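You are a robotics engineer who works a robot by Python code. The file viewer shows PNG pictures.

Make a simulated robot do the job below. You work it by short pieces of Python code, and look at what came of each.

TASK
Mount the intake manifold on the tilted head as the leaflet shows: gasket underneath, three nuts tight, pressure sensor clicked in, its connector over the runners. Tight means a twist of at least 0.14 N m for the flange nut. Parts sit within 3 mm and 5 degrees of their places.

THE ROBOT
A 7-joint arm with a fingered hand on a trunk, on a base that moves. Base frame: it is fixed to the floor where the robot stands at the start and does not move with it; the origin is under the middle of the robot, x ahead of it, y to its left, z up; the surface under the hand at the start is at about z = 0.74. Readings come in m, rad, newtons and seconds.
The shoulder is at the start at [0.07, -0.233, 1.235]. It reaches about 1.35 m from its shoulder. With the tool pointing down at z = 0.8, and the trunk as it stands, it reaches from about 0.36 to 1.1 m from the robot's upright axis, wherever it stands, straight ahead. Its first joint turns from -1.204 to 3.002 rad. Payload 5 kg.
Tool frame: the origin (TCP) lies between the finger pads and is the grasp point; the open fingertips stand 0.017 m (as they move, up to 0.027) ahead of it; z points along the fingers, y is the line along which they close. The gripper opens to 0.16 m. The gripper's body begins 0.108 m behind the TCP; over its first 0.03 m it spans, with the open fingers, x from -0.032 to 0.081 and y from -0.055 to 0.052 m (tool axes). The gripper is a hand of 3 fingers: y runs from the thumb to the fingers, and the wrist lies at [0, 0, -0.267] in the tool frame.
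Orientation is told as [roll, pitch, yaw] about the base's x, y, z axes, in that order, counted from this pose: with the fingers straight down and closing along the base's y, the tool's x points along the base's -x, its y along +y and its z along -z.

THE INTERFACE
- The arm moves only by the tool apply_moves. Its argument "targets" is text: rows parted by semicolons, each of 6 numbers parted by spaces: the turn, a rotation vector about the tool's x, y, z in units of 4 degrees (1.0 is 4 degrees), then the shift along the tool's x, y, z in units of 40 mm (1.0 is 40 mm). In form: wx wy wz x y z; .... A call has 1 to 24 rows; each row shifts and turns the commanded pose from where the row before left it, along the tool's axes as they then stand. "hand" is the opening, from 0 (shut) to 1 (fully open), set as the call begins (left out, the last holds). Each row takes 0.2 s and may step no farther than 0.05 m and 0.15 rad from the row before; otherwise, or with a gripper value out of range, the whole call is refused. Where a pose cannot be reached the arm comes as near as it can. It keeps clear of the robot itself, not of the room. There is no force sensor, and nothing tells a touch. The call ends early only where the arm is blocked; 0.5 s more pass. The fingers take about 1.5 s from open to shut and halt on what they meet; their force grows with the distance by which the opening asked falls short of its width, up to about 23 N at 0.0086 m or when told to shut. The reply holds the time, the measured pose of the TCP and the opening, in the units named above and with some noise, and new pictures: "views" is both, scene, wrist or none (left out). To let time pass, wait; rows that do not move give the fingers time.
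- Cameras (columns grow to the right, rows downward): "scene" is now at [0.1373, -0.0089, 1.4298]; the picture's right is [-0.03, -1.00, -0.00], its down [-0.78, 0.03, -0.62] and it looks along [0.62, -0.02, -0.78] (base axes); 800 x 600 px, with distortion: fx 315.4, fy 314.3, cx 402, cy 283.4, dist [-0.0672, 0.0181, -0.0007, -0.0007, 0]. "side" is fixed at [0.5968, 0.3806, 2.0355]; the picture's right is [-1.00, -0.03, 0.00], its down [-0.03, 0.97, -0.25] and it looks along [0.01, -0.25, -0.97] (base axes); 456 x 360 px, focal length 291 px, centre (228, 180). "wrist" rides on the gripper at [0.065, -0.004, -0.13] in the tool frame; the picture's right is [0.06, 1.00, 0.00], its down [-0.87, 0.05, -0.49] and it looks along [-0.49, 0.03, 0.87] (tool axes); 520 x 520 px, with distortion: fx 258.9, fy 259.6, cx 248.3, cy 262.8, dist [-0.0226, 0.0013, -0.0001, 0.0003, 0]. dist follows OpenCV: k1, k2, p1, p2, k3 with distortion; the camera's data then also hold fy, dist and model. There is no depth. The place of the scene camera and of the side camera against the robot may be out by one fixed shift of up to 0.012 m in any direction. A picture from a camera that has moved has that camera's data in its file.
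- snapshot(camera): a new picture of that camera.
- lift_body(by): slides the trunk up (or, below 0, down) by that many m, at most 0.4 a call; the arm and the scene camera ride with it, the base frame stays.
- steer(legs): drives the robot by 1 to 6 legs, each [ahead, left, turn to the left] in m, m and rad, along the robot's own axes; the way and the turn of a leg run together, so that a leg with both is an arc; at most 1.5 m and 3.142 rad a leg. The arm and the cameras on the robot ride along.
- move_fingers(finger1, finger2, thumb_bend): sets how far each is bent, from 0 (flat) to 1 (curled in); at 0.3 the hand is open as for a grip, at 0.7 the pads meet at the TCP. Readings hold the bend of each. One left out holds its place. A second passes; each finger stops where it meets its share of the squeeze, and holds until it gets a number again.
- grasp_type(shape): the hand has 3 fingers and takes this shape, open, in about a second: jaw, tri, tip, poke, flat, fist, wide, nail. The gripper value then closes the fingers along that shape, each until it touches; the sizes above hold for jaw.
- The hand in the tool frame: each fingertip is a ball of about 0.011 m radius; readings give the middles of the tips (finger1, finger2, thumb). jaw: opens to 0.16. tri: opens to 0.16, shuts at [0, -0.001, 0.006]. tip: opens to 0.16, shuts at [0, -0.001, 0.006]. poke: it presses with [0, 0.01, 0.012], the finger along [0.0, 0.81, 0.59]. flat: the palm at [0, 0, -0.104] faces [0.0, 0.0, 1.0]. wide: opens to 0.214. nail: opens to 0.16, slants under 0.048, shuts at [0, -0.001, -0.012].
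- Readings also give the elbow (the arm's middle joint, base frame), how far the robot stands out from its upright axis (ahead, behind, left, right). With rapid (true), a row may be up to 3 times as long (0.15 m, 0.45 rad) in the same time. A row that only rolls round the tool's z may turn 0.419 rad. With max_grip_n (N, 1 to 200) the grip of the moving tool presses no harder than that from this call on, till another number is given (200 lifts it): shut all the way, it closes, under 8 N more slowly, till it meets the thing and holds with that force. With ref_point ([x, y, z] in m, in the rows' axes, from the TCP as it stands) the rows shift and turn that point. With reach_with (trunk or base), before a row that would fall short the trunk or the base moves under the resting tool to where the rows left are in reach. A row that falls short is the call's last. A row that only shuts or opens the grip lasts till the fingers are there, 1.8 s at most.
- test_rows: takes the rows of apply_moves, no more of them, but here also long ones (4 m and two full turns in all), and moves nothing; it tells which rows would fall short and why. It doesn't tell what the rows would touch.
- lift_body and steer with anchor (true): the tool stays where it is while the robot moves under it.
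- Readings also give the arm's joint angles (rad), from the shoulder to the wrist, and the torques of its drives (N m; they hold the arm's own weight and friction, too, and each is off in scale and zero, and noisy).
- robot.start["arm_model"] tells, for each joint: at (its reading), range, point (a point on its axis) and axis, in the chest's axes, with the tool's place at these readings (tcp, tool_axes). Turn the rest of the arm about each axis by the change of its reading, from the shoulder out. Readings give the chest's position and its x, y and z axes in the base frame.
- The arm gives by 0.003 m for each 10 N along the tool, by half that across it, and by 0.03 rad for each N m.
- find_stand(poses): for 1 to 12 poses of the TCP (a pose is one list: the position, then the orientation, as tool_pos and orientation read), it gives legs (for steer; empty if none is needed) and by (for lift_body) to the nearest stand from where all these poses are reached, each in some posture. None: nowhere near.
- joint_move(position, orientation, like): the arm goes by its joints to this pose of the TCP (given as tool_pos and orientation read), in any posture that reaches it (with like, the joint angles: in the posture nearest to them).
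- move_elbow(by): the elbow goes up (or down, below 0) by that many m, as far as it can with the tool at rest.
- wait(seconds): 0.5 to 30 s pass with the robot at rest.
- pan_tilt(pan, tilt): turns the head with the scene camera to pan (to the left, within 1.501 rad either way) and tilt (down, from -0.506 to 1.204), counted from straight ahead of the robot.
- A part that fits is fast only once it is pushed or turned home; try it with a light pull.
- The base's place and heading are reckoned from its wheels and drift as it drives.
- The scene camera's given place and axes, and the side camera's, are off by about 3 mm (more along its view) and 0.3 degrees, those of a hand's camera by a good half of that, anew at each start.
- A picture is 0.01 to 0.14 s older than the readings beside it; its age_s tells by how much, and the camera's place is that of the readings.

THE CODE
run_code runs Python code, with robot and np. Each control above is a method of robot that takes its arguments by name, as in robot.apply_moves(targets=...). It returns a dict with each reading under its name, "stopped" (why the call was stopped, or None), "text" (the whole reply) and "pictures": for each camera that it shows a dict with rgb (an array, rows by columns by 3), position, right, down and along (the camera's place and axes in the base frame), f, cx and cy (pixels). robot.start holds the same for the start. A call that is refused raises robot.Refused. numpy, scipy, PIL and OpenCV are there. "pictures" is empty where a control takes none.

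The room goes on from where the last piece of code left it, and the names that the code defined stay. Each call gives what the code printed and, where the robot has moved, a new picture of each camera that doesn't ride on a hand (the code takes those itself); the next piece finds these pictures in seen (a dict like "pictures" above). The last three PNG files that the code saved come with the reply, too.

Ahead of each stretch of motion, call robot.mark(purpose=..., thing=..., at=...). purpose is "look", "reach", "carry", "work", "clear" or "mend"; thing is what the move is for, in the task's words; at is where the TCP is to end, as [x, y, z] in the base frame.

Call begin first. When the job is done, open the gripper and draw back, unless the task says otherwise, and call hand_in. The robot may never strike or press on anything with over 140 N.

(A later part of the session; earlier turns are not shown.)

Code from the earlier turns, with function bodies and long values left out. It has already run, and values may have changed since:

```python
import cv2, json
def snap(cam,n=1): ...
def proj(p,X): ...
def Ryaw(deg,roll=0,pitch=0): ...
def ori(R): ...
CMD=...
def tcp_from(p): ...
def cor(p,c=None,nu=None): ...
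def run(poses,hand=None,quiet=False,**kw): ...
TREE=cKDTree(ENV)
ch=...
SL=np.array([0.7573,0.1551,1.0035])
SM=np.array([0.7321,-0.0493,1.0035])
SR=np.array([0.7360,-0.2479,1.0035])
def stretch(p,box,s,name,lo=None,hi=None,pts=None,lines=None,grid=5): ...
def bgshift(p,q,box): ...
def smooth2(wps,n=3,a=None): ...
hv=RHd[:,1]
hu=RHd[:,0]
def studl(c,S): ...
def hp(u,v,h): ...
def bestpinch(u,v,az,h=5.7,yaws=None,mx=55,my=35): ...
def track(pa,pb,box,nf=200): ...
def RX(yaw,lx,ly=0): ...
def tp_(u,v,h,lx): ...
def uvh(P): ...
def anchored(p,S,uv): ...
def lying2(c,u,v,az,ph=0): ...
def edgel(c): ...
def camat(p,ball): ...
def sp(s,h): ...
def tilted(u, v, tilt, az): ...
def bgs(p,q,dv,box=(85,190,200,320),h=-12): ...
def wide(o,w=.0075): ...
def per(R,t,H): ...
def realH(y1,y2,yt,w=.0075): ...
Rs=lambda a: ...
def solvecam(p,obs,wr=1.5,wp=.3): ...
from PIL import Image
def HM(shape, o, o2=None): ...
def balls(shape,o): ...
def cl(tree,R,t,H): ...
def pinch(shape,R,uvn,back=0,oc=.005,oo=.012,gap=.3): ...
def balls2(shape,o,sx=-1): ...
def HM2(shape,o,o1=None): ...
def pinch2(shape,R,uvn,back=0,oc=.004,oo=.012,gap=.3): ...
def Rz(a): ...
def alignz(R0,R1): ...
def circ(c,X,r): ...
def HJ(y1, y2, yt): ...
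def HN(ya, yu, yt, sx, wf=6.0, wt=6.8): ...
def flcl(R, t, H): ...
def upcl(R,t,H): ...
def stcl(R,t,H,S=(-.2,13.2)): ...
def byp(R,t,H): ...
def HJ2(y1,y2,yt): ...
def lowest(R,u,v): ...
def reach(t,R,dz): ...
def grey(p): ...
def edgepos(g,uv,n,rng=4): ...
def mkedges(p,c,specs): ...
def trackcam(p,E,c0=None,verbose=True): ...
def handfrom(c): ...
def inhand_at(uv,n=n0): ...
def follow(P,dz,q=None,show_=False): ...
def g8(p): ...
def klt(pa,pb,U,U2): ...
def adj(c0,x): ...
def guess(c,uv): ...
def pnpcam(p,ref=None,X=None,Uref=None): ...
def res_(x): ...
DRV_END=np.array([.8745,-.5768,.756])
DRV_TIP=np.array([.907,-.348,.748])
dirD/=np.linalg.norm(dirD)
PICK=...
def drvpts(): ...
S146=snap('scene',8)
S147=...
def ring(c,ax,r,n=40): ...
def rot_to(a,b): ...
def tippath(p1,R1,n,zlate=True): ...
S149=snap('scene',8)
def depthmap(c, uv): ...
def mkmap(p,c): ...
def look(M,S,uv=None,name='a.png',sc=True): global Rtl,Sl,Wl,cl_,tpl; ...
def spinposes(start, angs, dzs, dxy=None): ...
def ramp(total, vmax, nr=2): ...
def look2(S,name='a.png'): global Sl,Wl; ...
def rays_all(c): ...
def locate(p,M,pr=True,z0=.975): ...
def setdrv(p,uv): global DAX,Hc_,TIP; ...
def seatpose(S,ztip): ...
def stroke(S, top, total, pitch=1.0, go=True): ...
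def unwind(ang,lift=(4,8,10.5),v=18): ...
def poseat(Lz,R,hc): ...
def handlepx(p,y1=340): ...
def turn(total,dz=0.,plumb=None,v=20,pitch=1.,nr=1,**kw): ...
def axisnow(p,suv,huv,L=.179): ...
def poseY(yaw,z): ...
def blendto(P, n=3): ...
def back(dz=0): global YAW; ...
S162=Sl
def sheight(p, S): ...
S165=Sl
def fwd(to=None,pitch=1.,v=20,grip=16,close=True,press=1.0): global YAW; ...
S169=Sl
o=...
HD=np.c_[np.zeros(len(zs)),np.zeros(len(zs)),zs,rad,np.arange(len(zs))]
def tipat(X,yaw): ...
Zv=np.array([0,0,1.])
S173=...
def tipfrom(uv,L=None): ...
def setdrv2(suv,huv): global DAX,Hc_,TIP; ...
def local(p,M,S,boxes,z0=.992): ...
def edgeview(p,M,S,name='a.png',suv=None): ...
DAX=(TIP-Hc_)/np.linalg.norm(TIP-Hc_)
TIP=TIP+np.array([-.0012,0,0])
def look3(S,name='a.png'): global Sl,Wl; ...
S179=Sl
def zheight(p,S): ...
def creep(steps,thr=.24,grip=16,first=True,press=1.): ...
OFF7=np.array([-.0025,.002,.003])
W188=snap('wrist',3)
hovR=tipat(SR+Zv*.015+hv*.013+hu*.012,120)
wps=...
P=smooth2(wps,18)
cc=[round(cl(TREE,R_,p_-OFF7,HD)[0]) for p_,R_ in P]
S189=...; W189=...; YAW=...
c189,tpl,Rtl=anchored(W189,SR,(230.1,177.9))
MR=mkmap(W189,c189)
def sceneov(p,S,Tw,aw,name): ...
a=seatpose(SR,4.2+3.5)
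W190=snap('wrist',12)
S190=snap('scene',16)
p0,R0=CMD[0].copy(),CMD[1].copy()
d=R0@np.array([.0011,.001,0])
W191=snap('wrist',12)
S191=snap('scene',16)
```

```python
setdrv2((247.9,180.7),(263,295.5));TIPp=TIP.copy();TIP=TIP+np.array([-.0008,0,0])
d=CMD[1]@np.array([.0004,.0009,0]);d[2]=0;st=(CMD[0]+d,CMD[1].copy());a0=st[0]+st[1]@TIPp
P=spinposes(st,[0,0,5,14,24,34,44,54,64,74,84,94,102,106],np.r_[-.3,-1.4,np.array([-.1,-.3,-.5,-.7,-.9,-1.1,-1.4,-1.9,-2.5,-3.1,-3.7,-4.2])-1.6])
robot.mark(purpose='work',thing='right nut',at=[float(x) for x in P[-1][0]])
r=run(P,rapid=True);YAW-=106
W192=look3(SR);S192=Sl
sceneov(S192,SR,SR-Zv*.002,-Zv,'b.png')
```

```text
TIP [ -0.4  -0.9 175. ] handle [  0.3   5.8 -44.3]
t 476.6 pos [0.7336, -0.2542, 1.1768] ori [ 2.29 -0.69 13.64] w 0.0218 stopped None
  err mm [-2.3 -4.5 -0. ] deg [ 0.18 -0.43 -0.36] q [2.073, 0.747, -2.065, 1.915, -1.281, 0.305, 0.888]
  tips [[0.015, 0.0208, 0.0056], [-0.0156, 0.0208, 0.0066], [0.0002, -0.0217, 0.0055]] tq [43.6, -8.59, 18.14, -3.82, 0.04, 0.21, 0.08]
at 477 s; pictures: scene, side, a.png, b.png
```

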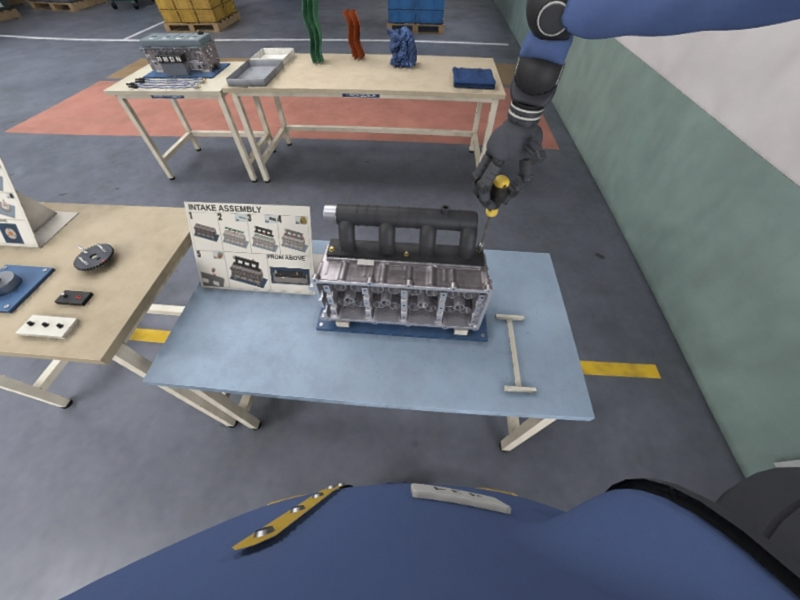

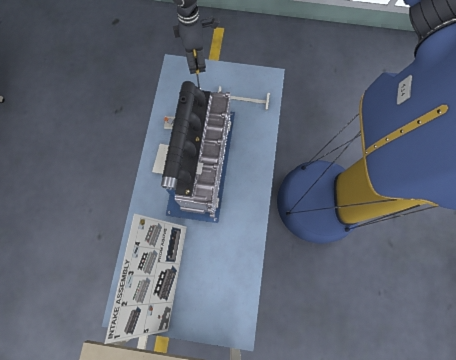

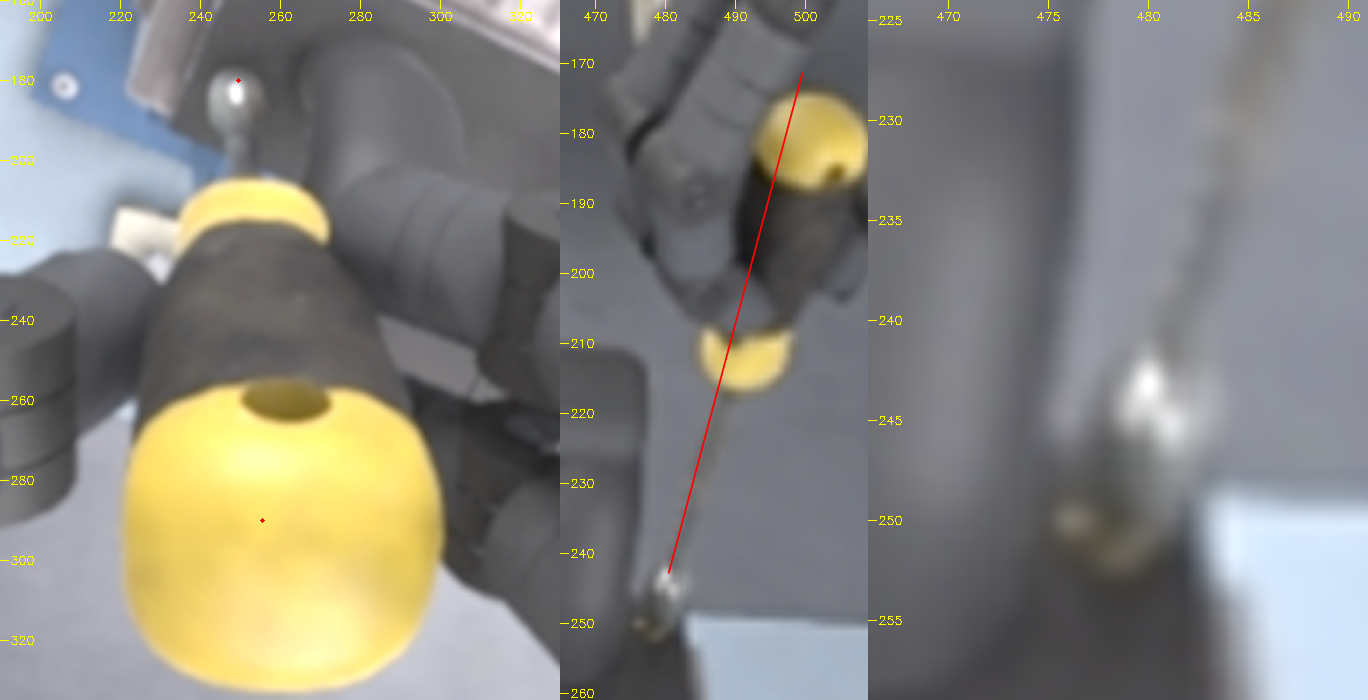

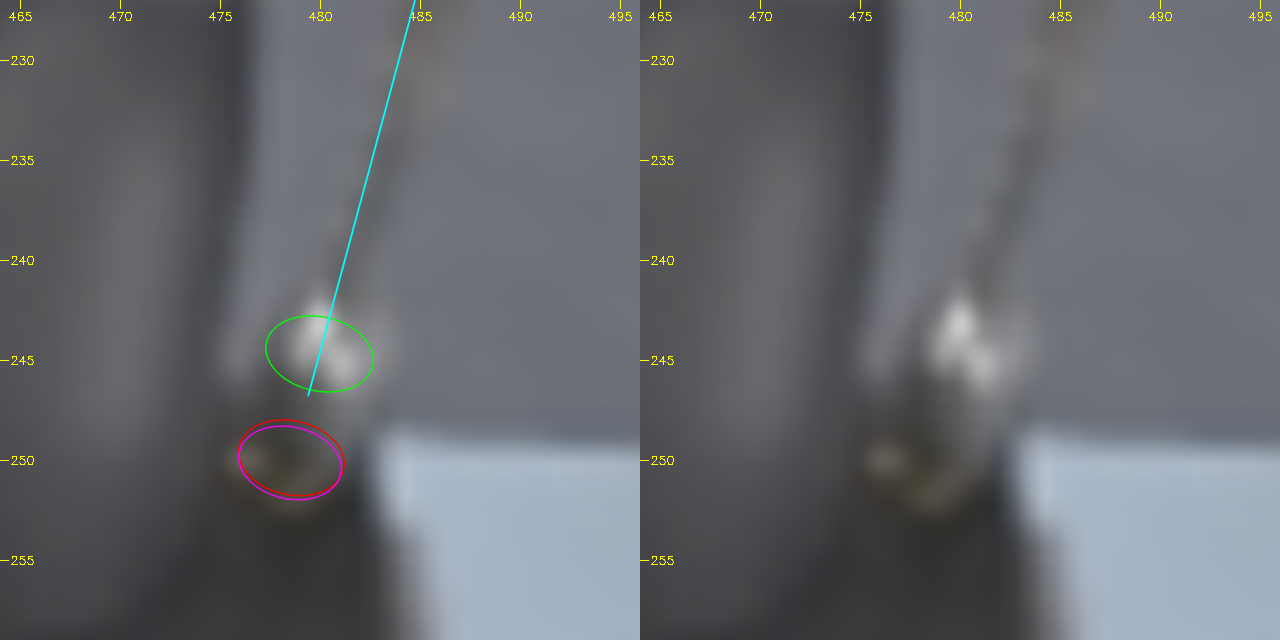

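```python
axisnow(W192,(248.8,183),(261,294),.175)
a1=CMD[0]+CMD[1]@tipfrom((248.8,183));print((a0-SR)*1e3,(a1-SR)*1e3)
PV=(a0+a1)/2;Y0,Y1=203.,-69.
YAW=float(np.degrees(ori(CMD[1]))[2]);print(poseY(YAW,CMD[0][2])[0]-CMD[0])
r=fwd(close=False,pitch=6.,v=16)
W193=look3(SR,'a.png')
```

```text
sock [ -2.9   0.3 175. ] handle [  1.    5.  -44.3] lean deg xy [-1.35 -1.4 ]
[0.7252 3.6911 4.2036] [ 1.715   5.9625 -1.5401]
[0.0017 0.0051 0.    ]
t 478.1 pos [0.7334, -0.2487, 1.1749] ori [  0.29   0.06 -69.16] w 0.0218 stopped None
  err mm [-2.4 -5.1 -0.5] deg [ 0.16 -0.25 -0.16] q [2.089, 0.707, -2.096, 1.918, -1.276, 0.298, 2.361]
  tips [[0.015, 0.0208, 0.0056], [-0.0156, 0.0208, 0.0066], [0.0002, -0.0217, 0.0055]] tq [45.16, -8.62, 18.6, -3.96, 0.0, 0.13, -0.07]
at 478 s; pictures: scene, side, a.png
```

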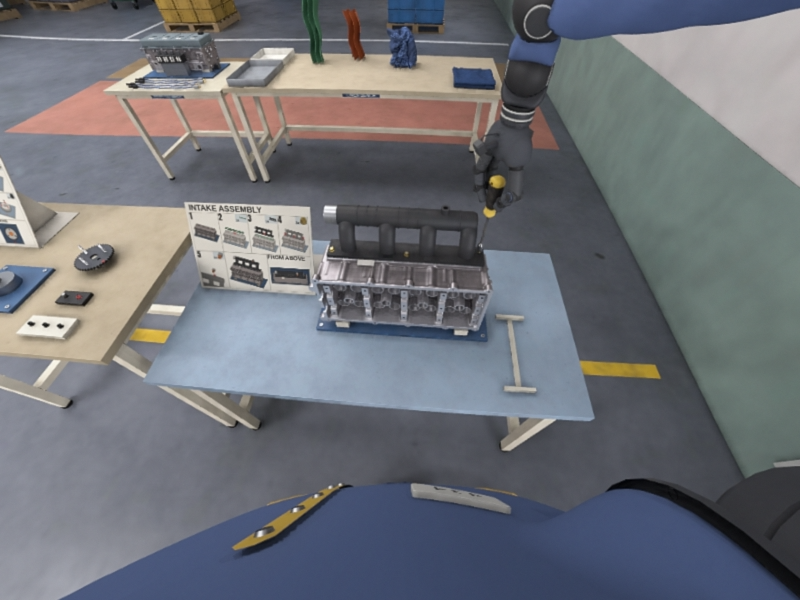

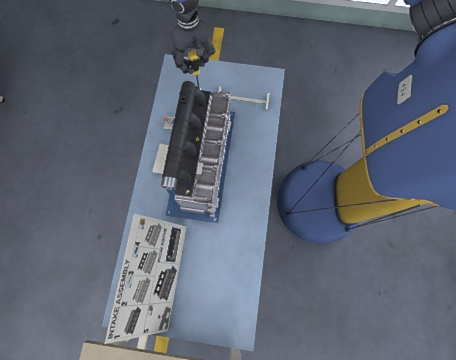

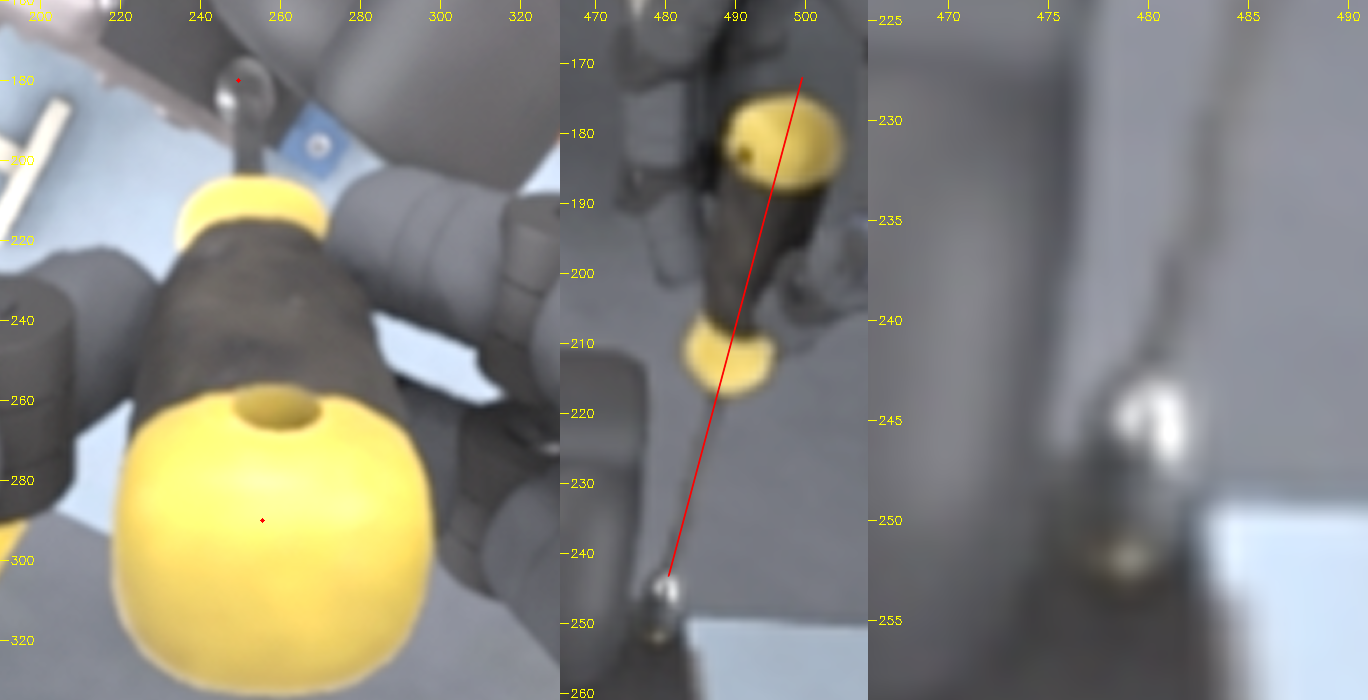

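```python
r=back(dz=1.);W194=look3(SR,'b.png');print('z',zheight(Sl,SR),sheight(Sl,SR))
zr=zheight(Sl,SR)
if abs(zr[2]-231)<4:
  for k in range(3):
    r=fwd(press=.4,pitch=.7)
    if abs(r['joint torques'][6])>.25 or r['stopped'] or r['width']<.018: W195=look3(SR,'a.png');break
    r=back();W195=look3(SR,'a.png');print('z',zheight(Sl,SR),sheight(Sl,SR))
```

```text
t 482.5 pos [0.735, -0.2466, 1.176] ori [   0.      0.23 -157.28] w 0.0476 stopped None
  err mm [-1.6 -4.9 -0.4] deg [ 0.09 -0.21 -0.28] q [2.297, 0.572, -2.431, 1.944, -0.976, 0.4, -2.306]
  tips [[0.0146, 0.0343, 0.0057], [-0.0148, 0.034, 0.006], [0.0001, -0.0361, 0.0052]] tq [44.13, -9.61, 15.37, -5.84, 0.01, 0.17, 0.02]
z [114.8 139.6 231.4] [497.72 181.43 489.16 212.35]
t 487.8 pos [0.7336, -0.2475, 1.176] ori [  0.29  -0.06 -69.16] w 0.0204 stopped None
  err mm [-2.2 -3.9  0.5] deg [ 0.05 -0.29 -0.16] q [2.093, 0.707, -2.096, 1.92, -1.278, 0.298, 2.361]
  tips [[0.015, 0.0241, 0.0059], [-0.015, 0.0203, 0.0057], [-0.0002, -0.0188, 0.0048]] tq [46.05, -8.0, 18.96, -4.85, 0.13, 0.33, 0.0]
t 492.2 pos [0.7343, -0.2459, 1.1763] ori [  -0.06    0.29 -157.39] w 0.0473 stopped None
  err mm [-2.3 -4.2  0.8] deg [ 0.16 -0.24 -0.39] q [2.295, 0.574, -2.429, 1.943, -0.977, 0.4, -2.306]
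  tips [[0.0147, 0.0354, 0.0058], [-0.0154, 0.0336, 0.0065], [0.0, -0.035, 0.0053]] tq [44.25, -9.1, 15.43, -6.15, 0.06, 0.19, 0.13]
z [113.8 139.  230.4] [497.22 181.79 489.   212.62]
t 497.4 pos [0.734, -0.2483, 1.1748] ori [  0.29   0.06 -69.27] w 0.0235 stopped None
  err mm [-1.8 -4.7  0.2] deg [ 0.16 -0.25 -0.27] q [2.108, 0.698, -2.126, 1.92, -1.253, 0.305, 2.368]
  tips [[0.0152, 0.0218, 0.0062], [-0.0153, 0.02, 0.0058], [0.0001, -0.0227, 0.0051]] tq [44.99, -8.68, 18.23, -4.4, 0.12, 0.31, 0.0]
t 502.4 pos [0.7346, -0.2486, 1.1747] ori [   0.      0.23 -157.45] w 0.0476 stopped None
  err mm [-2.  -6.9  0.1] deg [ 0.09 -0.21 -0.45] q [2.316, 0.555, -2.47, 1.946, -0.939, 0.41, -2.293]
  tips [[0.0151, 0.0347, 0.006], [-0.0154, 0.034, 0.0062], [-0.0004, -0.0362, 0.0056]] tq [44.17, -9.48, 14.91, -6.52, 0.09, 0.16, 0.11]
z [113.6 138.8 230. ] [497.63 182.11 488.99 212.86]
t 507.0 pos [0.7326, -0.249, 1.1751] ori [  0.52   0.11 -69.39] w 0.0202 stopped None
  err mm [-3.2 -5.4  1.5] deg [ 0.29 -0.44 -0.39] q [2.082, 0.716, -2.082, 1.922, -1.283, 0.288, 2.363]
  tips [[0.0145, 0.0223, 0.0068], [-0.0153, 0.0205, 0.0061], [0.0009, -0.0197, 0.0049]] tq [45.52, -7.5, 19.1, -3.96, 0.07, 0.3, 0.0]
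t 511.7 pos [0.7337, -0.2475, 1.1737] ori [   0.      0.29 -157.39] w 0.0469 stopped None
  err mm [-2.9 -5.8  0.1] deg [ 0.11 -0.26 -0.39] q [2.292, 0.578, -2.428, 1.946, -0.977, 0.393, -2.304]
  tips [[0.0141, 0.0345, 0.0063], [-0.0146, 0.0348, 0.0058], [0.0004, -0.0361, 0.0047]] tq [44.32, -9.29, 15.13, -6.36, -0.05, 0.16, 0.03]
z [112.2 138.4 228.8] [496.93 182.41 488.87 213.25]
at 512 s; pictures: scene, side, b.png, a.png
```

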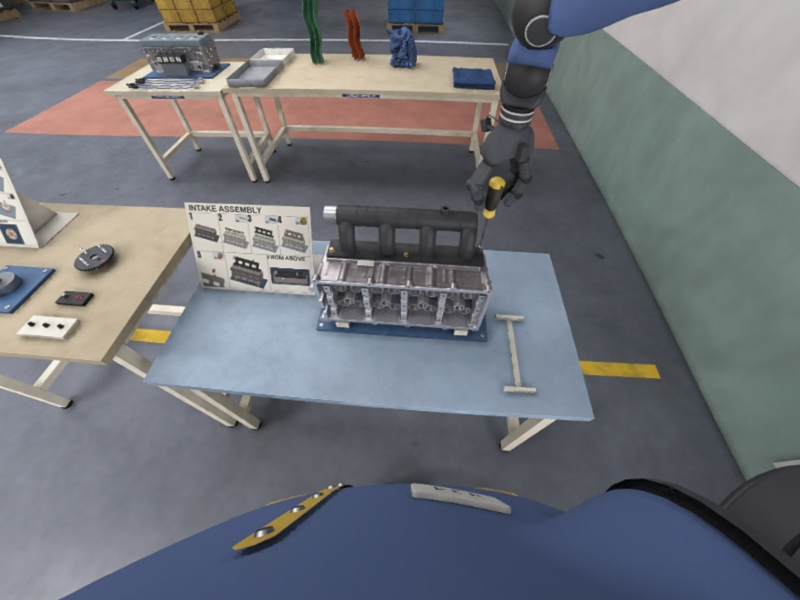

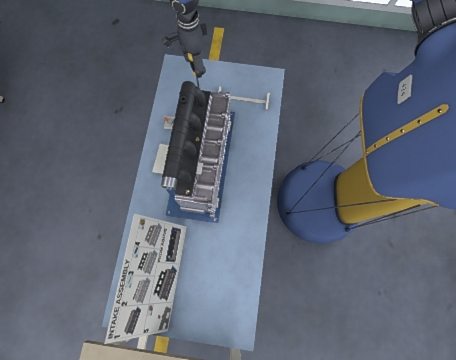

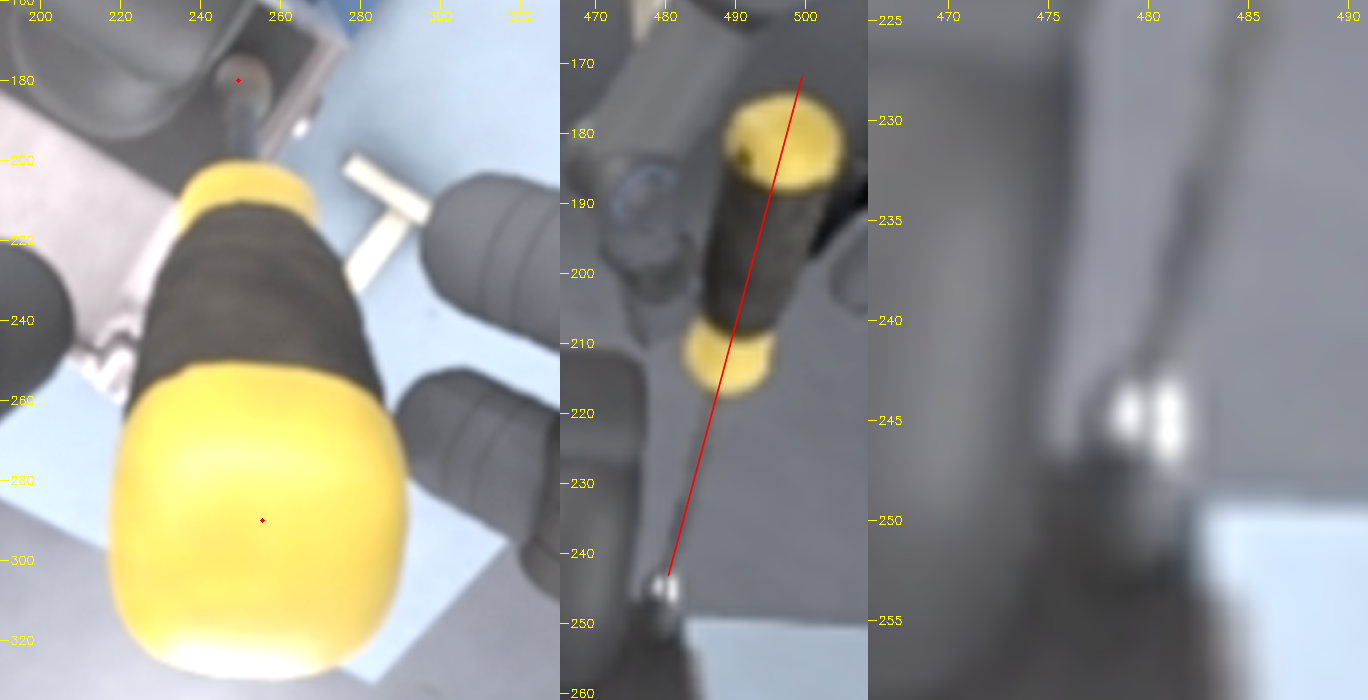

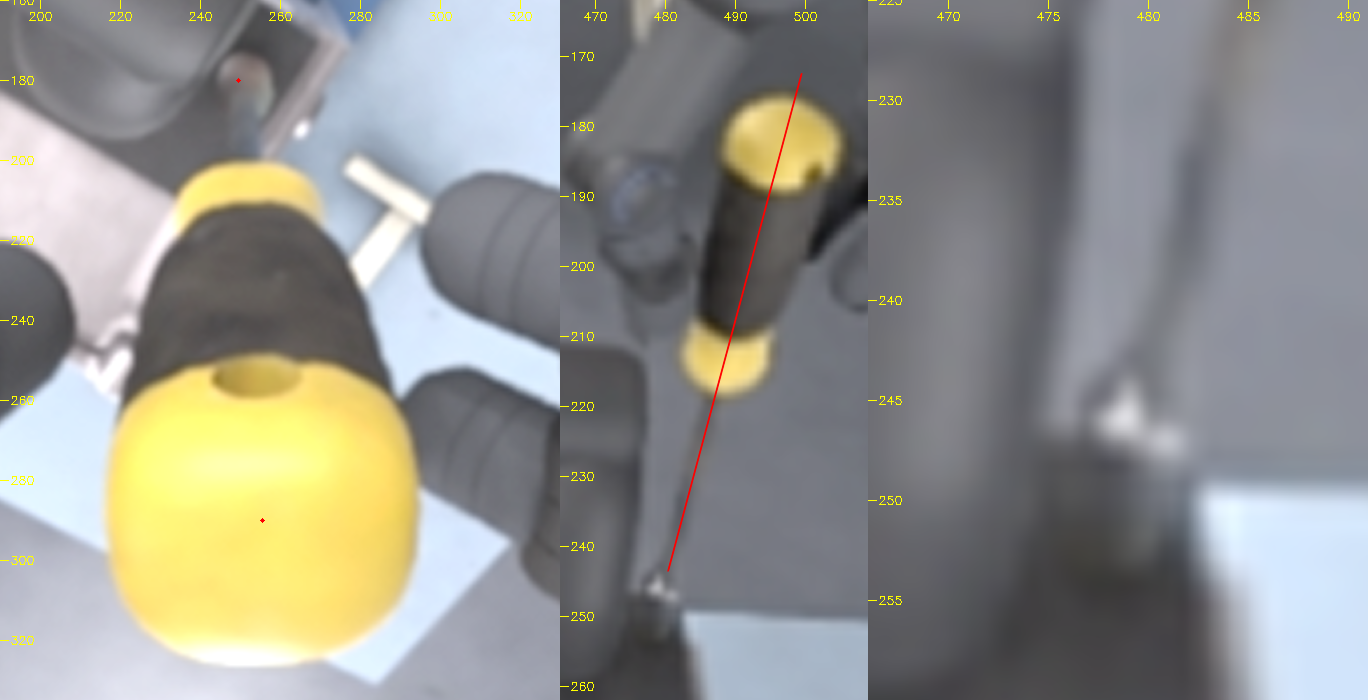

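```python
ok=True
for k in range(2):
    r=fwd(press=.4,pitch=.7)
    if abs(r['joint torques'][6])>.25 or r['stopped'] or r['width']<.018: W196=look3(SR,'a.png');ok=False;break
    r=back();W196=look3(SR,'b.png');print('z',zheight(Sl,SR),sheight(Sl,SR))
if ok:
    hit=creep([122,75,75],press=.6)
    W197=look3(SR,'a.png');print(hit,YAW)
```

```text
t 516.0 pos [0.7317, -0.2487, 1.1741] ori [  0.52   0.11 -69.56] w 0.0208 stopped None
  err mm [-4.1 -5.1  1.4] deg [ 0.29 -0.44 -0.56] q [2.105, 0.705, -2.121, 1.927, -1.253, 0.298, 2.372]
  tips [[0.0148, 0.025, 0.0062], [-0.0152, 0.0192, 0.0054], [-0.0004, -0.0199, 0.0047]] tq [45.36, -7.82, 17.92, -4.13, 0.0, 0.32, 0.09]
t 520.4 pos [0.7335, -0.2471, 1.1758] ori [   0.11    0.23 -157.56] w 0.0479 stopped None
  err mm [-3.1 -5.4  3.1] deg [-0.02 -0.26 -0.56] q [2.32, 0.552, -2.475, 1.948, -0.934, 0.41, -2.29]
  tips [[0.0147, 0.0352, 0.0068], [-0.0144, 0.0337, 0.007], [0.0006, -0.0353, 0.0054]] tq [43.68, -9.74, 14.66, -6.88, -0.02, 0.08, 0.08]
z [112.  138.6 228.4] [497.37 182.57 488.86 213.32]
t 524.9 pos [0.7338, -0.2488, 1.1747] ori [  0.63  -0.17 -69.44] w 0.0187 stopped None
  err mm [-2.  -5.2  2.9] deg [ 0.06 -0.65 -0.44] q [2.082, 0.716, -2.082, 1.925, -1.283, 0.284, 2.367]
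  tips [[0.0153, 0.0208, 0.0062], [-0.0148, 0.0181, 0.0066], [0.001, -0.0209, 0.0051]] tq [45.54, -7.7, 18.46, -4.9, 0.02, 0.31, -0.02]
t 529.5 pos [0.7331, -0.2464, 1.1739] ori [   0.06    0.4  -157.39] w 0.0467 stopped None
  err mm [-3.5 -4.7  2.1] deg [ 0.1  -0.39 -0.39] q [2.29, 0.581, -2.423, 1.946, -0.984, 0.394, -2.307]
  tips [[0.0142, 0.0343, 0.0065], [-0.015, 0.0341, 0.0074], [-0.0005, -0.0358, 0.0058]] tq [44.77, -9.34, 15.34, -6.46, 0.02, 0.22, 0.07]
z [111.  138.4 227.2] [496.87 182.89 488.73 213.59]
t 532.2 pos [0.7342, -0.249, 1.1719] ori [-0.11 -0.17 80.56] w 0.0194 stopped None
  err mm [-4.5 -5.7  1.1] deg [ 0.15 -0.14 -0.44] q [2.077, 0.712, -2.08, 1.915, -1.286, 0.29, -0.258]
  tips [[0.0157, 0.0243, 0.0064], [-0.0155, 0.0121, 0.0055], [0.0004, -0.0215, 0.0034]] tq [46.87, -9.15, 18.73, -4.47, 0.0, 0.11, 0.04]
t 533.5 pos [0.7338, -0.2488, 1.1717] ori [ 0.23 -0.17  5.61] w 0.0195 stopped None
  err mm [-3.6 -4.2  1.1] deg [ 0.25 -0.15 -0.38] q [2.094, 0.707, -2.114, 1.92, -1.258, 0.298, 1.056]
  tips [[0.0155, 0.0229, 0.0057], [-0.0156, 0.0129, 0.0052], [0.0004, -0.0215, 0.0034]] tq [45.49, -7.6, 18.11, -4.75, -0.06, 0.28, 0.12]
t 535.1 pos [0.7317, -0.2501, 1.1739] ori [  0.4    0.06 -69.61] w 0.0194 stopped None
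  err mm [-4.1 -6.5  3.5] deg [ 0.2  -0.35 -0.61] q [2.082, 0.716, -2.086, 1.923, -1.279, 0.288, 2.368]
  tips [[0.0155, 0.0229, 0.0057], [-0.0143, 0.0138, 0.0056], [-0.0003, -0.0217, 0.0051]] tq [45.88, -8.24, 18.02, -4.11, -0.03, 0.32, 0.04]
False -69.0
at 535 s; pictures: scene, side, b.png, a.png
```

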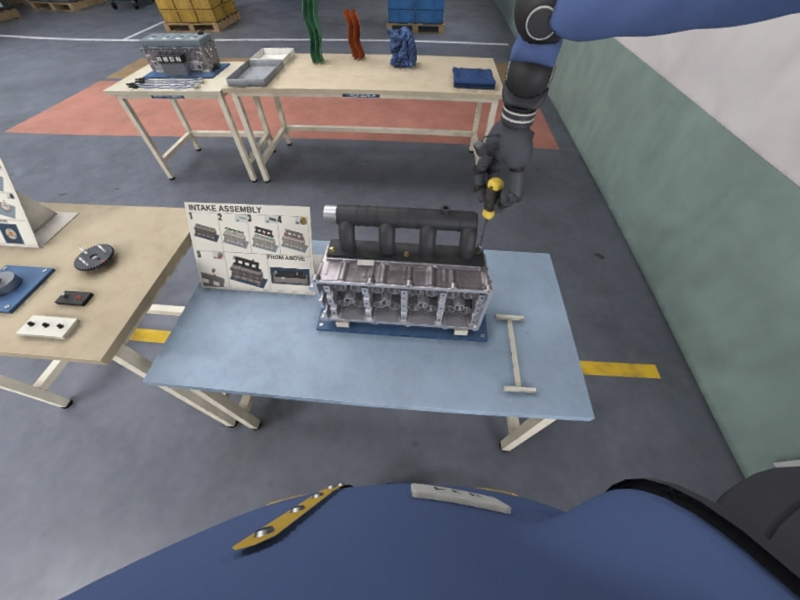

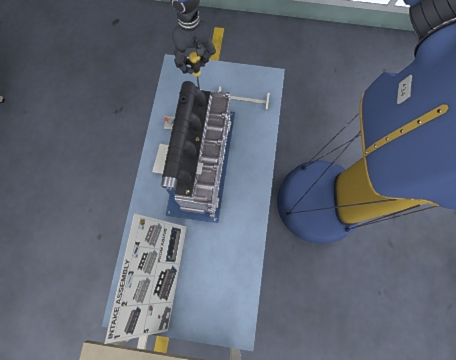

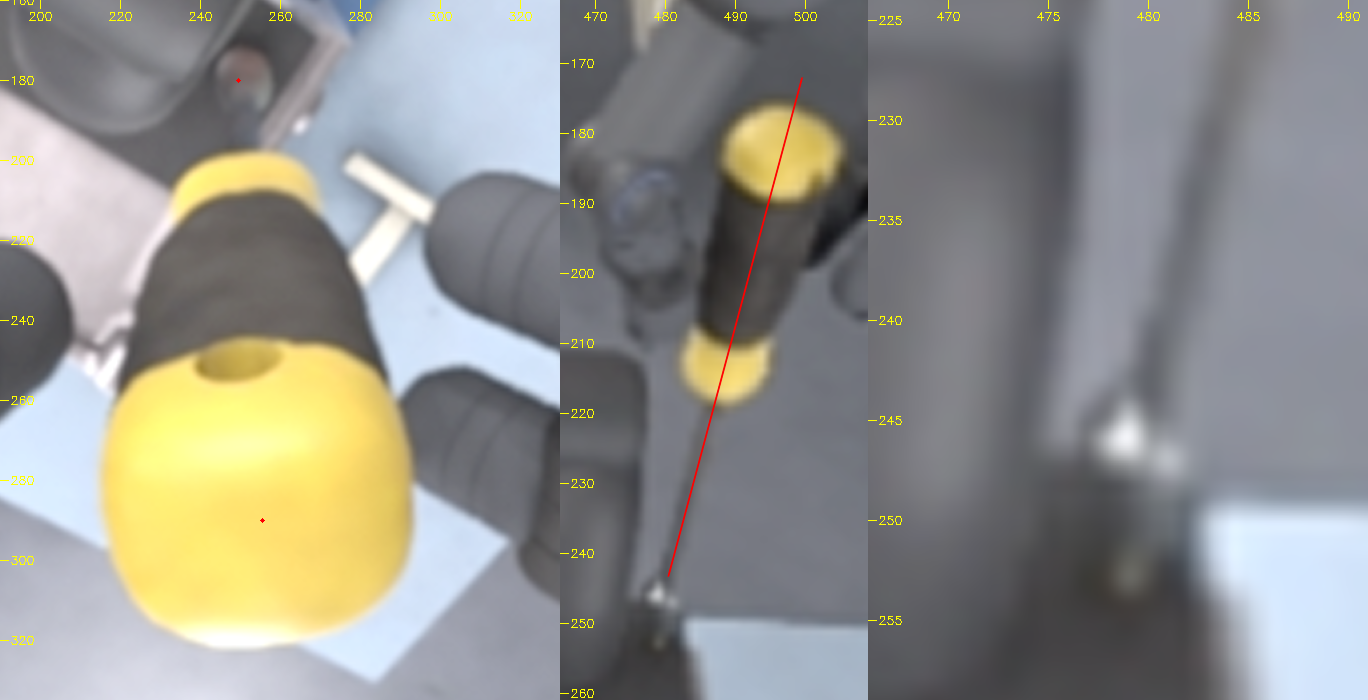

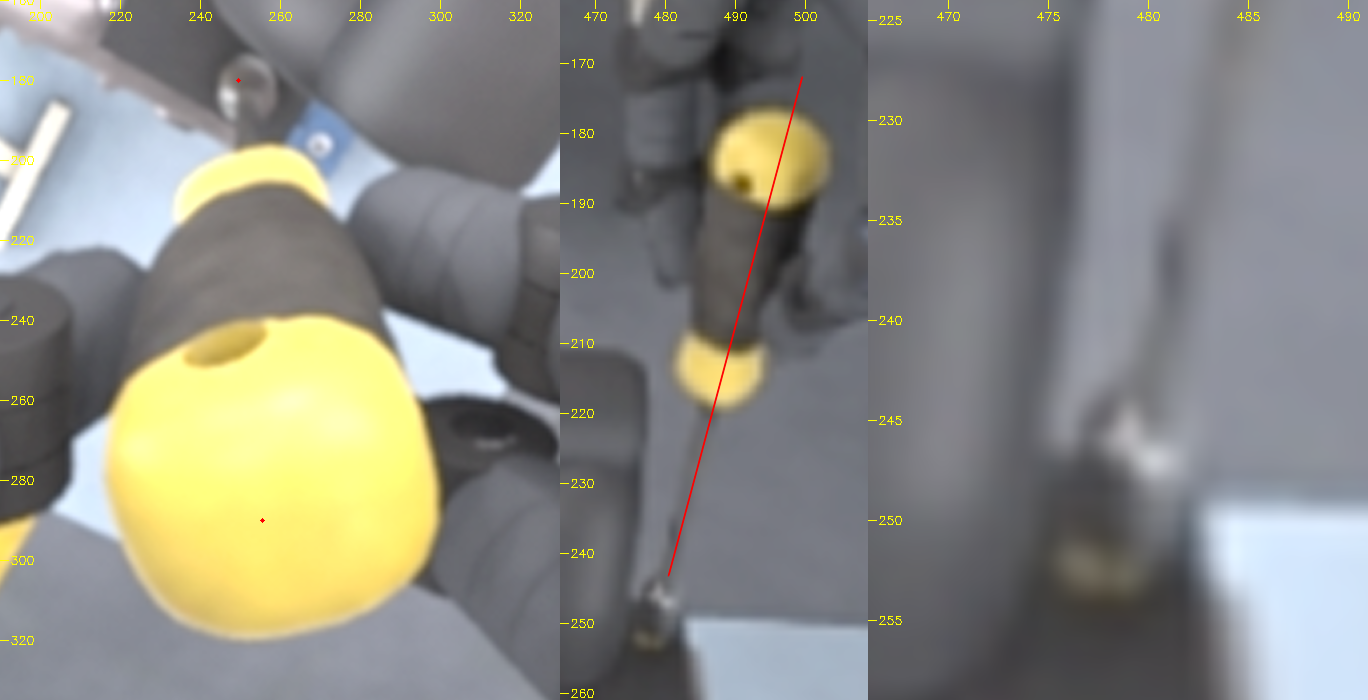

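```python
T_,H_=axisnow(W197,(251.5,180),(258.5,279),.179)
_,Rt_=tcp_from(W197);lean=(Rt_@((H_-T_)/np.linalg.norm(H_-T_)))[:2]
cor_=np.r_[-lean*.172*.7,0];print(cor_*1e3)
r=run([(CMD[0]+cor_,CMD[1].copy())])
Y0=YAW+202
r=back(dz=-2.);W198=look3(SR,'b.png');print('z',zheight(Sl,SR),sheight(Sl,SR))
hit=creep([66,68,68],press=.5)
W199=look3(SR,'a.png');print(hit,YAW)
```

```text
sock [ -0.2   3.3 179. ] handle [  5.6   3.7 -40.3] lean deg xy [-0.81  1.15]
[ 1.7076 -2.4195  0.    ]
t 535.6 pos [0.7334, -0.2502, 1.1744] ori [  0.4    0.06 -69.5 ] w 0.0181 stopped None
  err mm [-4.1 -4.2  4. ] deg [ 0.2  -0.35 -0.5 ] q [2.082, 0.716, -2.086, 1.918, -1.281, 0.291, 2.361]
  tips [[0.0146, 0.024, 0.0055], [-0.0143, 0.0138, 0.0056], [-0.0003, -0.0217, 0.0051]] tq [45.24, -8.35, 18.77, -4.61, -0.05, 0.27, 0.05]
t 539.3 pos [0.7358, -0.2476, 1.1726] ori [ -0.46   0.   132.7 ] w 0.0474 stopped None
  err mm [-2.5 -5.5  4.2] deg [ 0.31 -0.34 -0.3 ] q [2.203, 0.644, -2.281, 1.929, -1.117, 0.351, -1.127]
  tips [[0.015, 0.0348, 0.0056], [-0.0154, 0.0338, 0.0056], [0.0006, -0.0362, 0.0046]] tq [44.83, -8.81, 17.02, -5.0, 0.01, 0.12, 0.12]
z [111.  138.2 227.6] [496.47 182.69 488.53 213.63]
t 542.2 pos [0.735, -0.2483, 1.171] ori [-0.34 -0.34 66.35] w 0.02 stopped None
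  err mm [-3.6 -4.6  3.3] deg [ 0.18 -0.45 -0.65] q [2.112, 0.695, -2.14, 1.92, -1.237, 0.304, 0.002]
  tips [[0.0142, 0.0201, 0.0058], [-0.0148, 0.0192, 0.0059], [-0.0003, -0.0188, 0.0046]] tq [45.99, -8.88, 18.36, -4.56, 0.04, 0.04, 0.08]
t 543.6 pos [0.7354, -0.2482, 1.1703] ori [ 0.11 -0.29 -1.09] w 0.0196 stopped None
  err mm [-1.8 -3.6  2.8] deg [ 0.11 -0.29 -0.09] q [2.094, 0.702, -2.114, 1.916, -1.262, 0.298, 1.173]
  tips [[0.0142, 0.0201, 0.0058], [-0.0148, 0.0192, 0.0059], [0.0, -0.02, 0.0042]] tq [45.69, -7.64, 18.91, -5.11, -0.05, 0.43, 0.34]
True -1.0
at 544 s; pictures: scene, side, b.png, a.png
```

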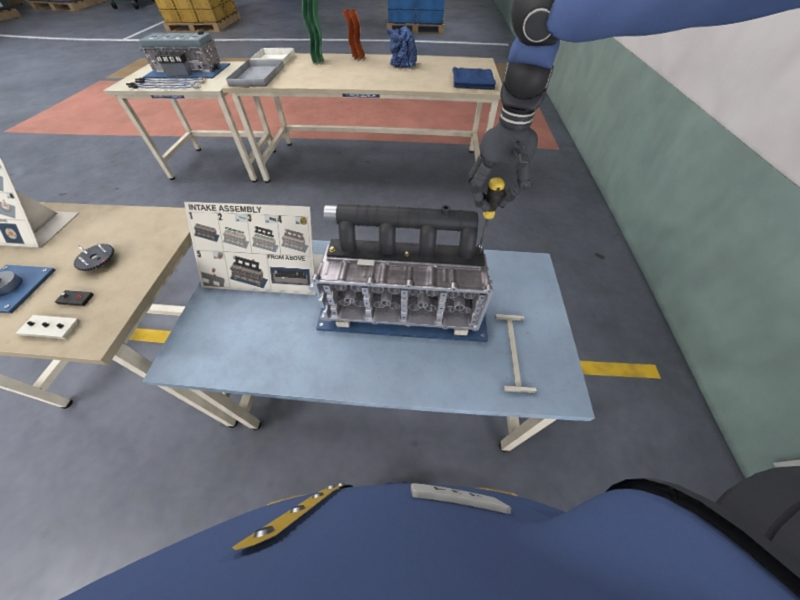

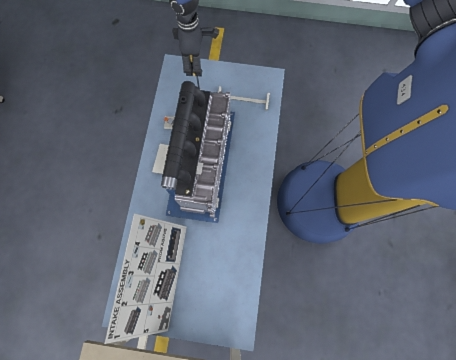

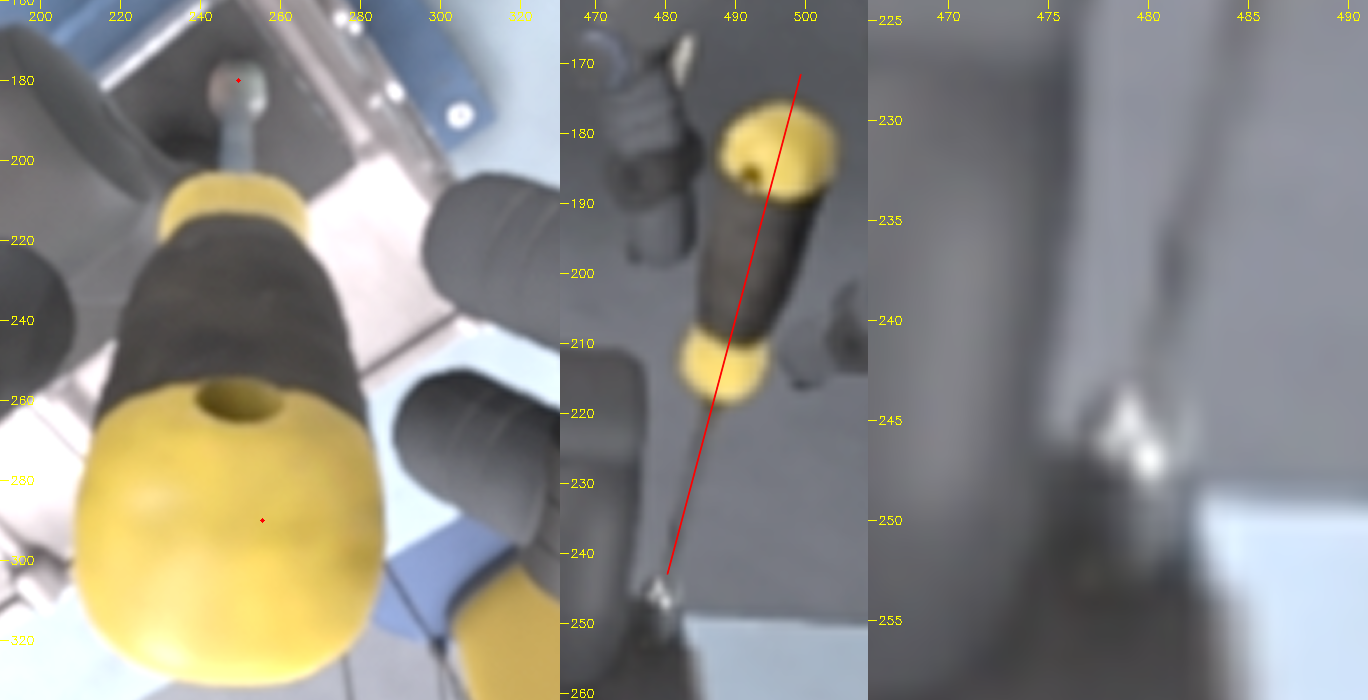

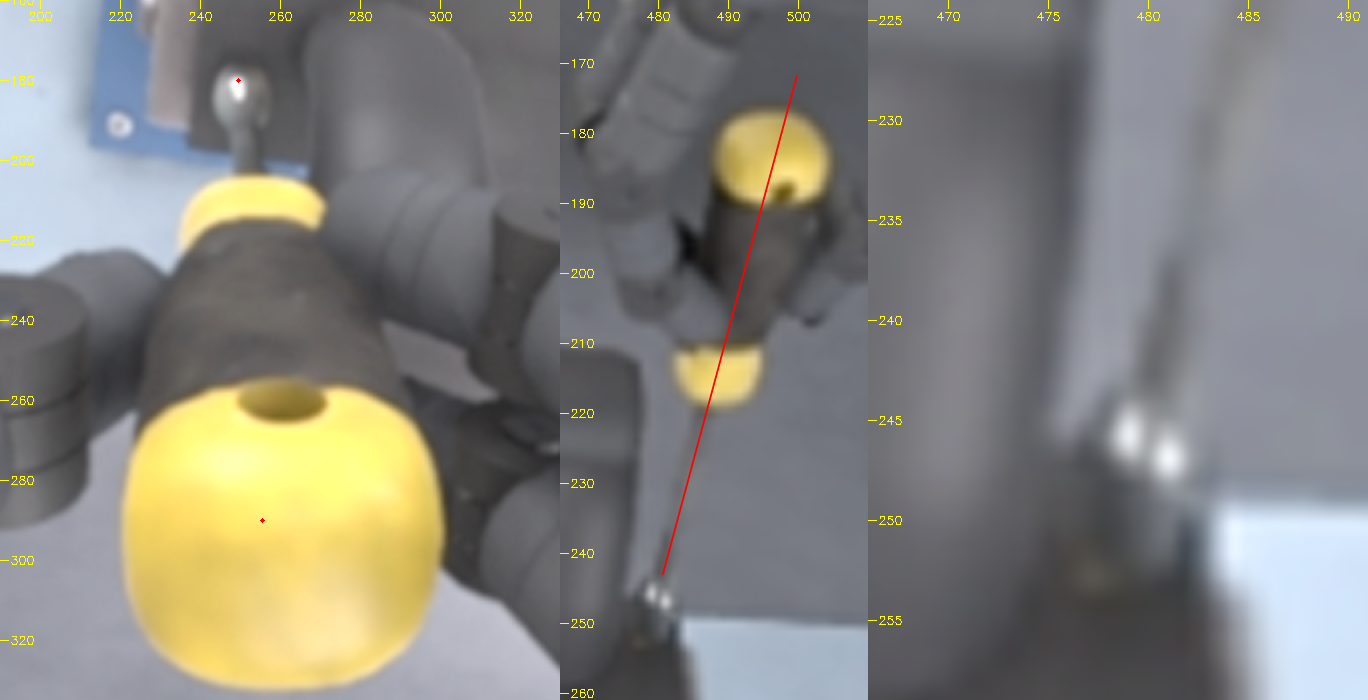

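```python
r=fwd(to=YAW-22,close=False,v=9)
r=robot.wait(seconds=.5);LAST=r;print(r['joint torques'],r['orientation'])
W200=look3(SR,'a.png')
```

```text
t 544.8 pos [0.7328, -0.2494, 1.1704] ori [  0.29  -0.17 -22.86] w 0.0195 stopped None
  err mm [-3.8 -4.9  2.9] deg [ 0.2  -0.27  0.14] q [2.084, 0.71, -2.096, 1.922, -1.274, 0.29, 1.553]
  tips [[0.0148, 0.0196, 0.0061], [-0.0148, 0.0192, 0.0059], [0.0, -0.02, 0.0042]] tq [45.68, -8.27, 19.25, -4.03, -0.1, 0.5, 0.38]
[45.83, -7.79, 18.6, -3.7, -0.14, 0.43, 0.36] [0.005, -0.003, -0.397]
at 545 s; pictures: scene, side, a.png
```

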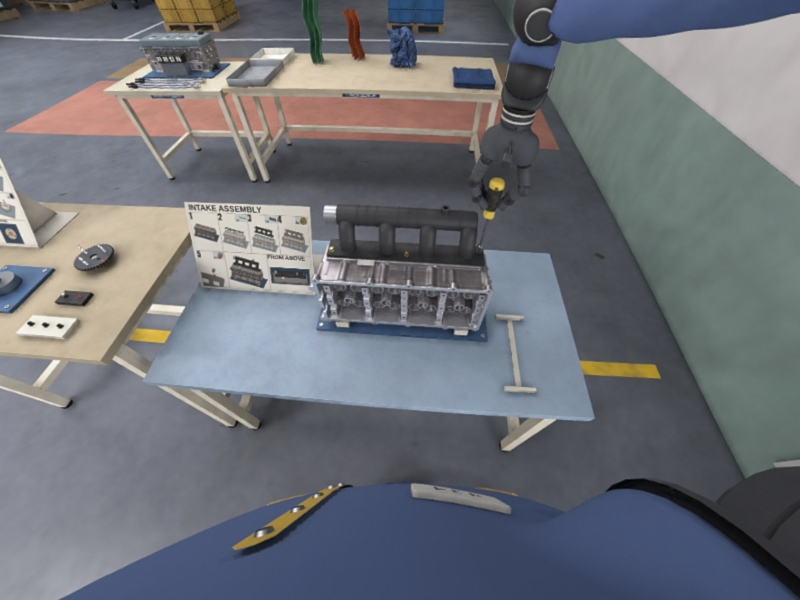

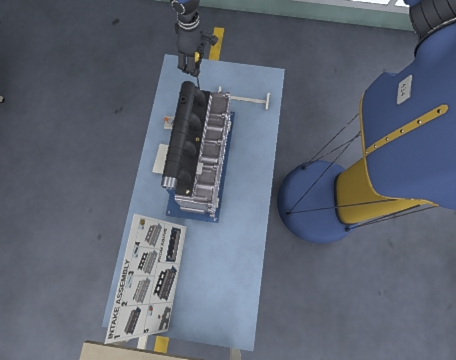

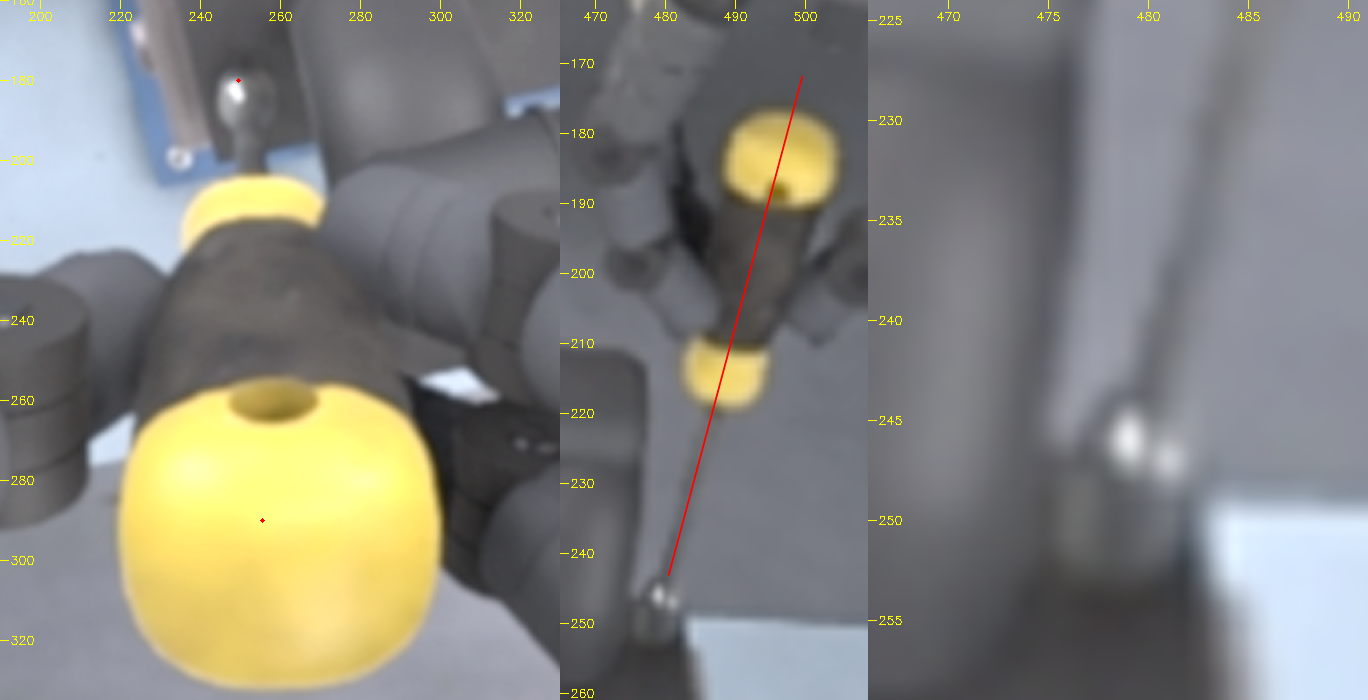

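```python
S200=snap('scene',40)
def relshift(p,ref=S200):
    out=[]
    for b in ((340,200,395,235),(420,203,440,245),(335,215,398,250)): out.append(bgshift(ref,p,b)[0])
    hd=bgshift(ref,p,(325,283,485,335))[0]
    return np.round(np.array(out)[:,1]-hd[1],3),hd
for n,p in (('146 before',S146),('147',S147),('149',S149),('162',S162),('165',S165),('169 M tight',S169),('173',S173),('179',S179),('189 L tight',S189),('191',S191),('192',S192)):
    print(n,relshift(p))
```

```text
146 before (array([ 0.02, -0.05,  0.02]), array([0.08, 0.38]))
147 (array([-0.08, -0.05, -0.11]), array([0.45, 0.17]))
149 (array([-0.08,  0.  , -0.09]), array([0.42, 0.15]))
162 (array([-0.18, -0.04, -0.18]), array([0.22, 0.1 ]))
165 (array([ 0.01,  0.16, -0.06]), array([0.44, 0.28]))
169 M tight (array([0.26, 0.39, 0.24]), array([0.33, 0.16]))
173 (array([-0.01,  0.5 ,  0.13]), array([0.9 , 0.24]))
179 (array([0.04, 0.34, 0.17]), array([0.77, 0.16]))
189 L tight (array([0.02, 0.  , 0.05]), array([-0.07, -0.3 ]))
191 (array([0.13, 0.1 , 0.14]), array([ 0.05, -0.05]))
192 (array([ 0.  , -0.04,  0.02]), array([-0.02, -0.27]))
at 545 s; pictures: none, as the robot has not moved
```

```python
LZ=.1745
print(dirD,DRV_TIP,DRV_END,PICK)
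S0_=np.array([.912,-.334,.74]);OFF8=np.array([-.001,.003,.002])
p0=CMD[0].copy()
hovT=(S0_+Zv*(LZ+.018)+OFF8,Ryaw(82))
pre=[poseY(YAW+3,p0[2]+.0005),poseY(YAW+4,p0[2]+.005),poseY(YAW+4,p0[2]+.014)]
sv=[CMD[0].copy(),CMD[1].copy()];CMD=[pre[-1][0].copy(),pre[-1][1].copy()]
wps=[(p0+Zv*.03+hu*.012,Ryaw(YAW+10)),(np.array([.76,-.315,1.2]),Ryaw(10)),(np.array([.85,-.35,1.13]),Ryaw(45)),(np.array([.905,-.337,1.01]),Ryaw(74)),hovT]
P=pre+smooth2(wps,18);CMD=sv
cc=[round(cl(TREE,R_,p_-OFF8,HD)[0]) for p_,R_ in P];ch=[round(cl(TREE,R_,p_-OFF8,HJ2)[0]) for p_,R_ in P];print(len(P),cc,ch)
qn=np.array(LAST['joint angles']);o=follow(P,.2);print(o[-1][0].round(2),max(x[1] for x in o),min(x[2] for x in o))
if len(P)<=24 and min(cc[4:])>12 and min(ch)>25:
    robot.mark(purpose='carry',thing='nut driver back to the table',at=[float(x) for x in hovT[0]])
    r=run(P)
    W201=snap('wrist',10);S201=snap('scene',10)
    Image.fromarray(cv2.resize(W201['rgb'].astype(np.uint8),None,fx=2,fy=2,interpolation=cv2.INTER_CUBIC)).save('a.png')
    stretch(S201,(315,195,505,275),8,'b.png',grid=1000)
```

```text
[0.1406 0.9901 0.    ] [ 0.907 -0.348  0.748] [ 0.8745 -0.5768  0.756 ] [ 0.8734 -0.5458  0.7629]
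Traceback (most recent call last):
  File "code308", line 10, in <module>
    cc=[round(cl(TREE,R_,p_-OFF8,HD)[0]) for p_,R_ in P];ch=[round(cl(TREE,R_,p_-OFF8,HJ2)[0]) for p_,R_ in P];print(len(P),cc,ch)
                                                                   ~~^^^^^^^^^^^^^^^^^^^^^
  File "code180", line 22, in cl
    d,_=tree.query((H[:,:3]@R.T+t-HO)@RHd);d=(d-H[:,3])*1e3;i=d.argmin();return d[i],int(H[i,4])
                    ~^^^^^^
TypeError: 'function' object is not subscriptable
at 545 s; pictures: none, as the robot has not moved
```

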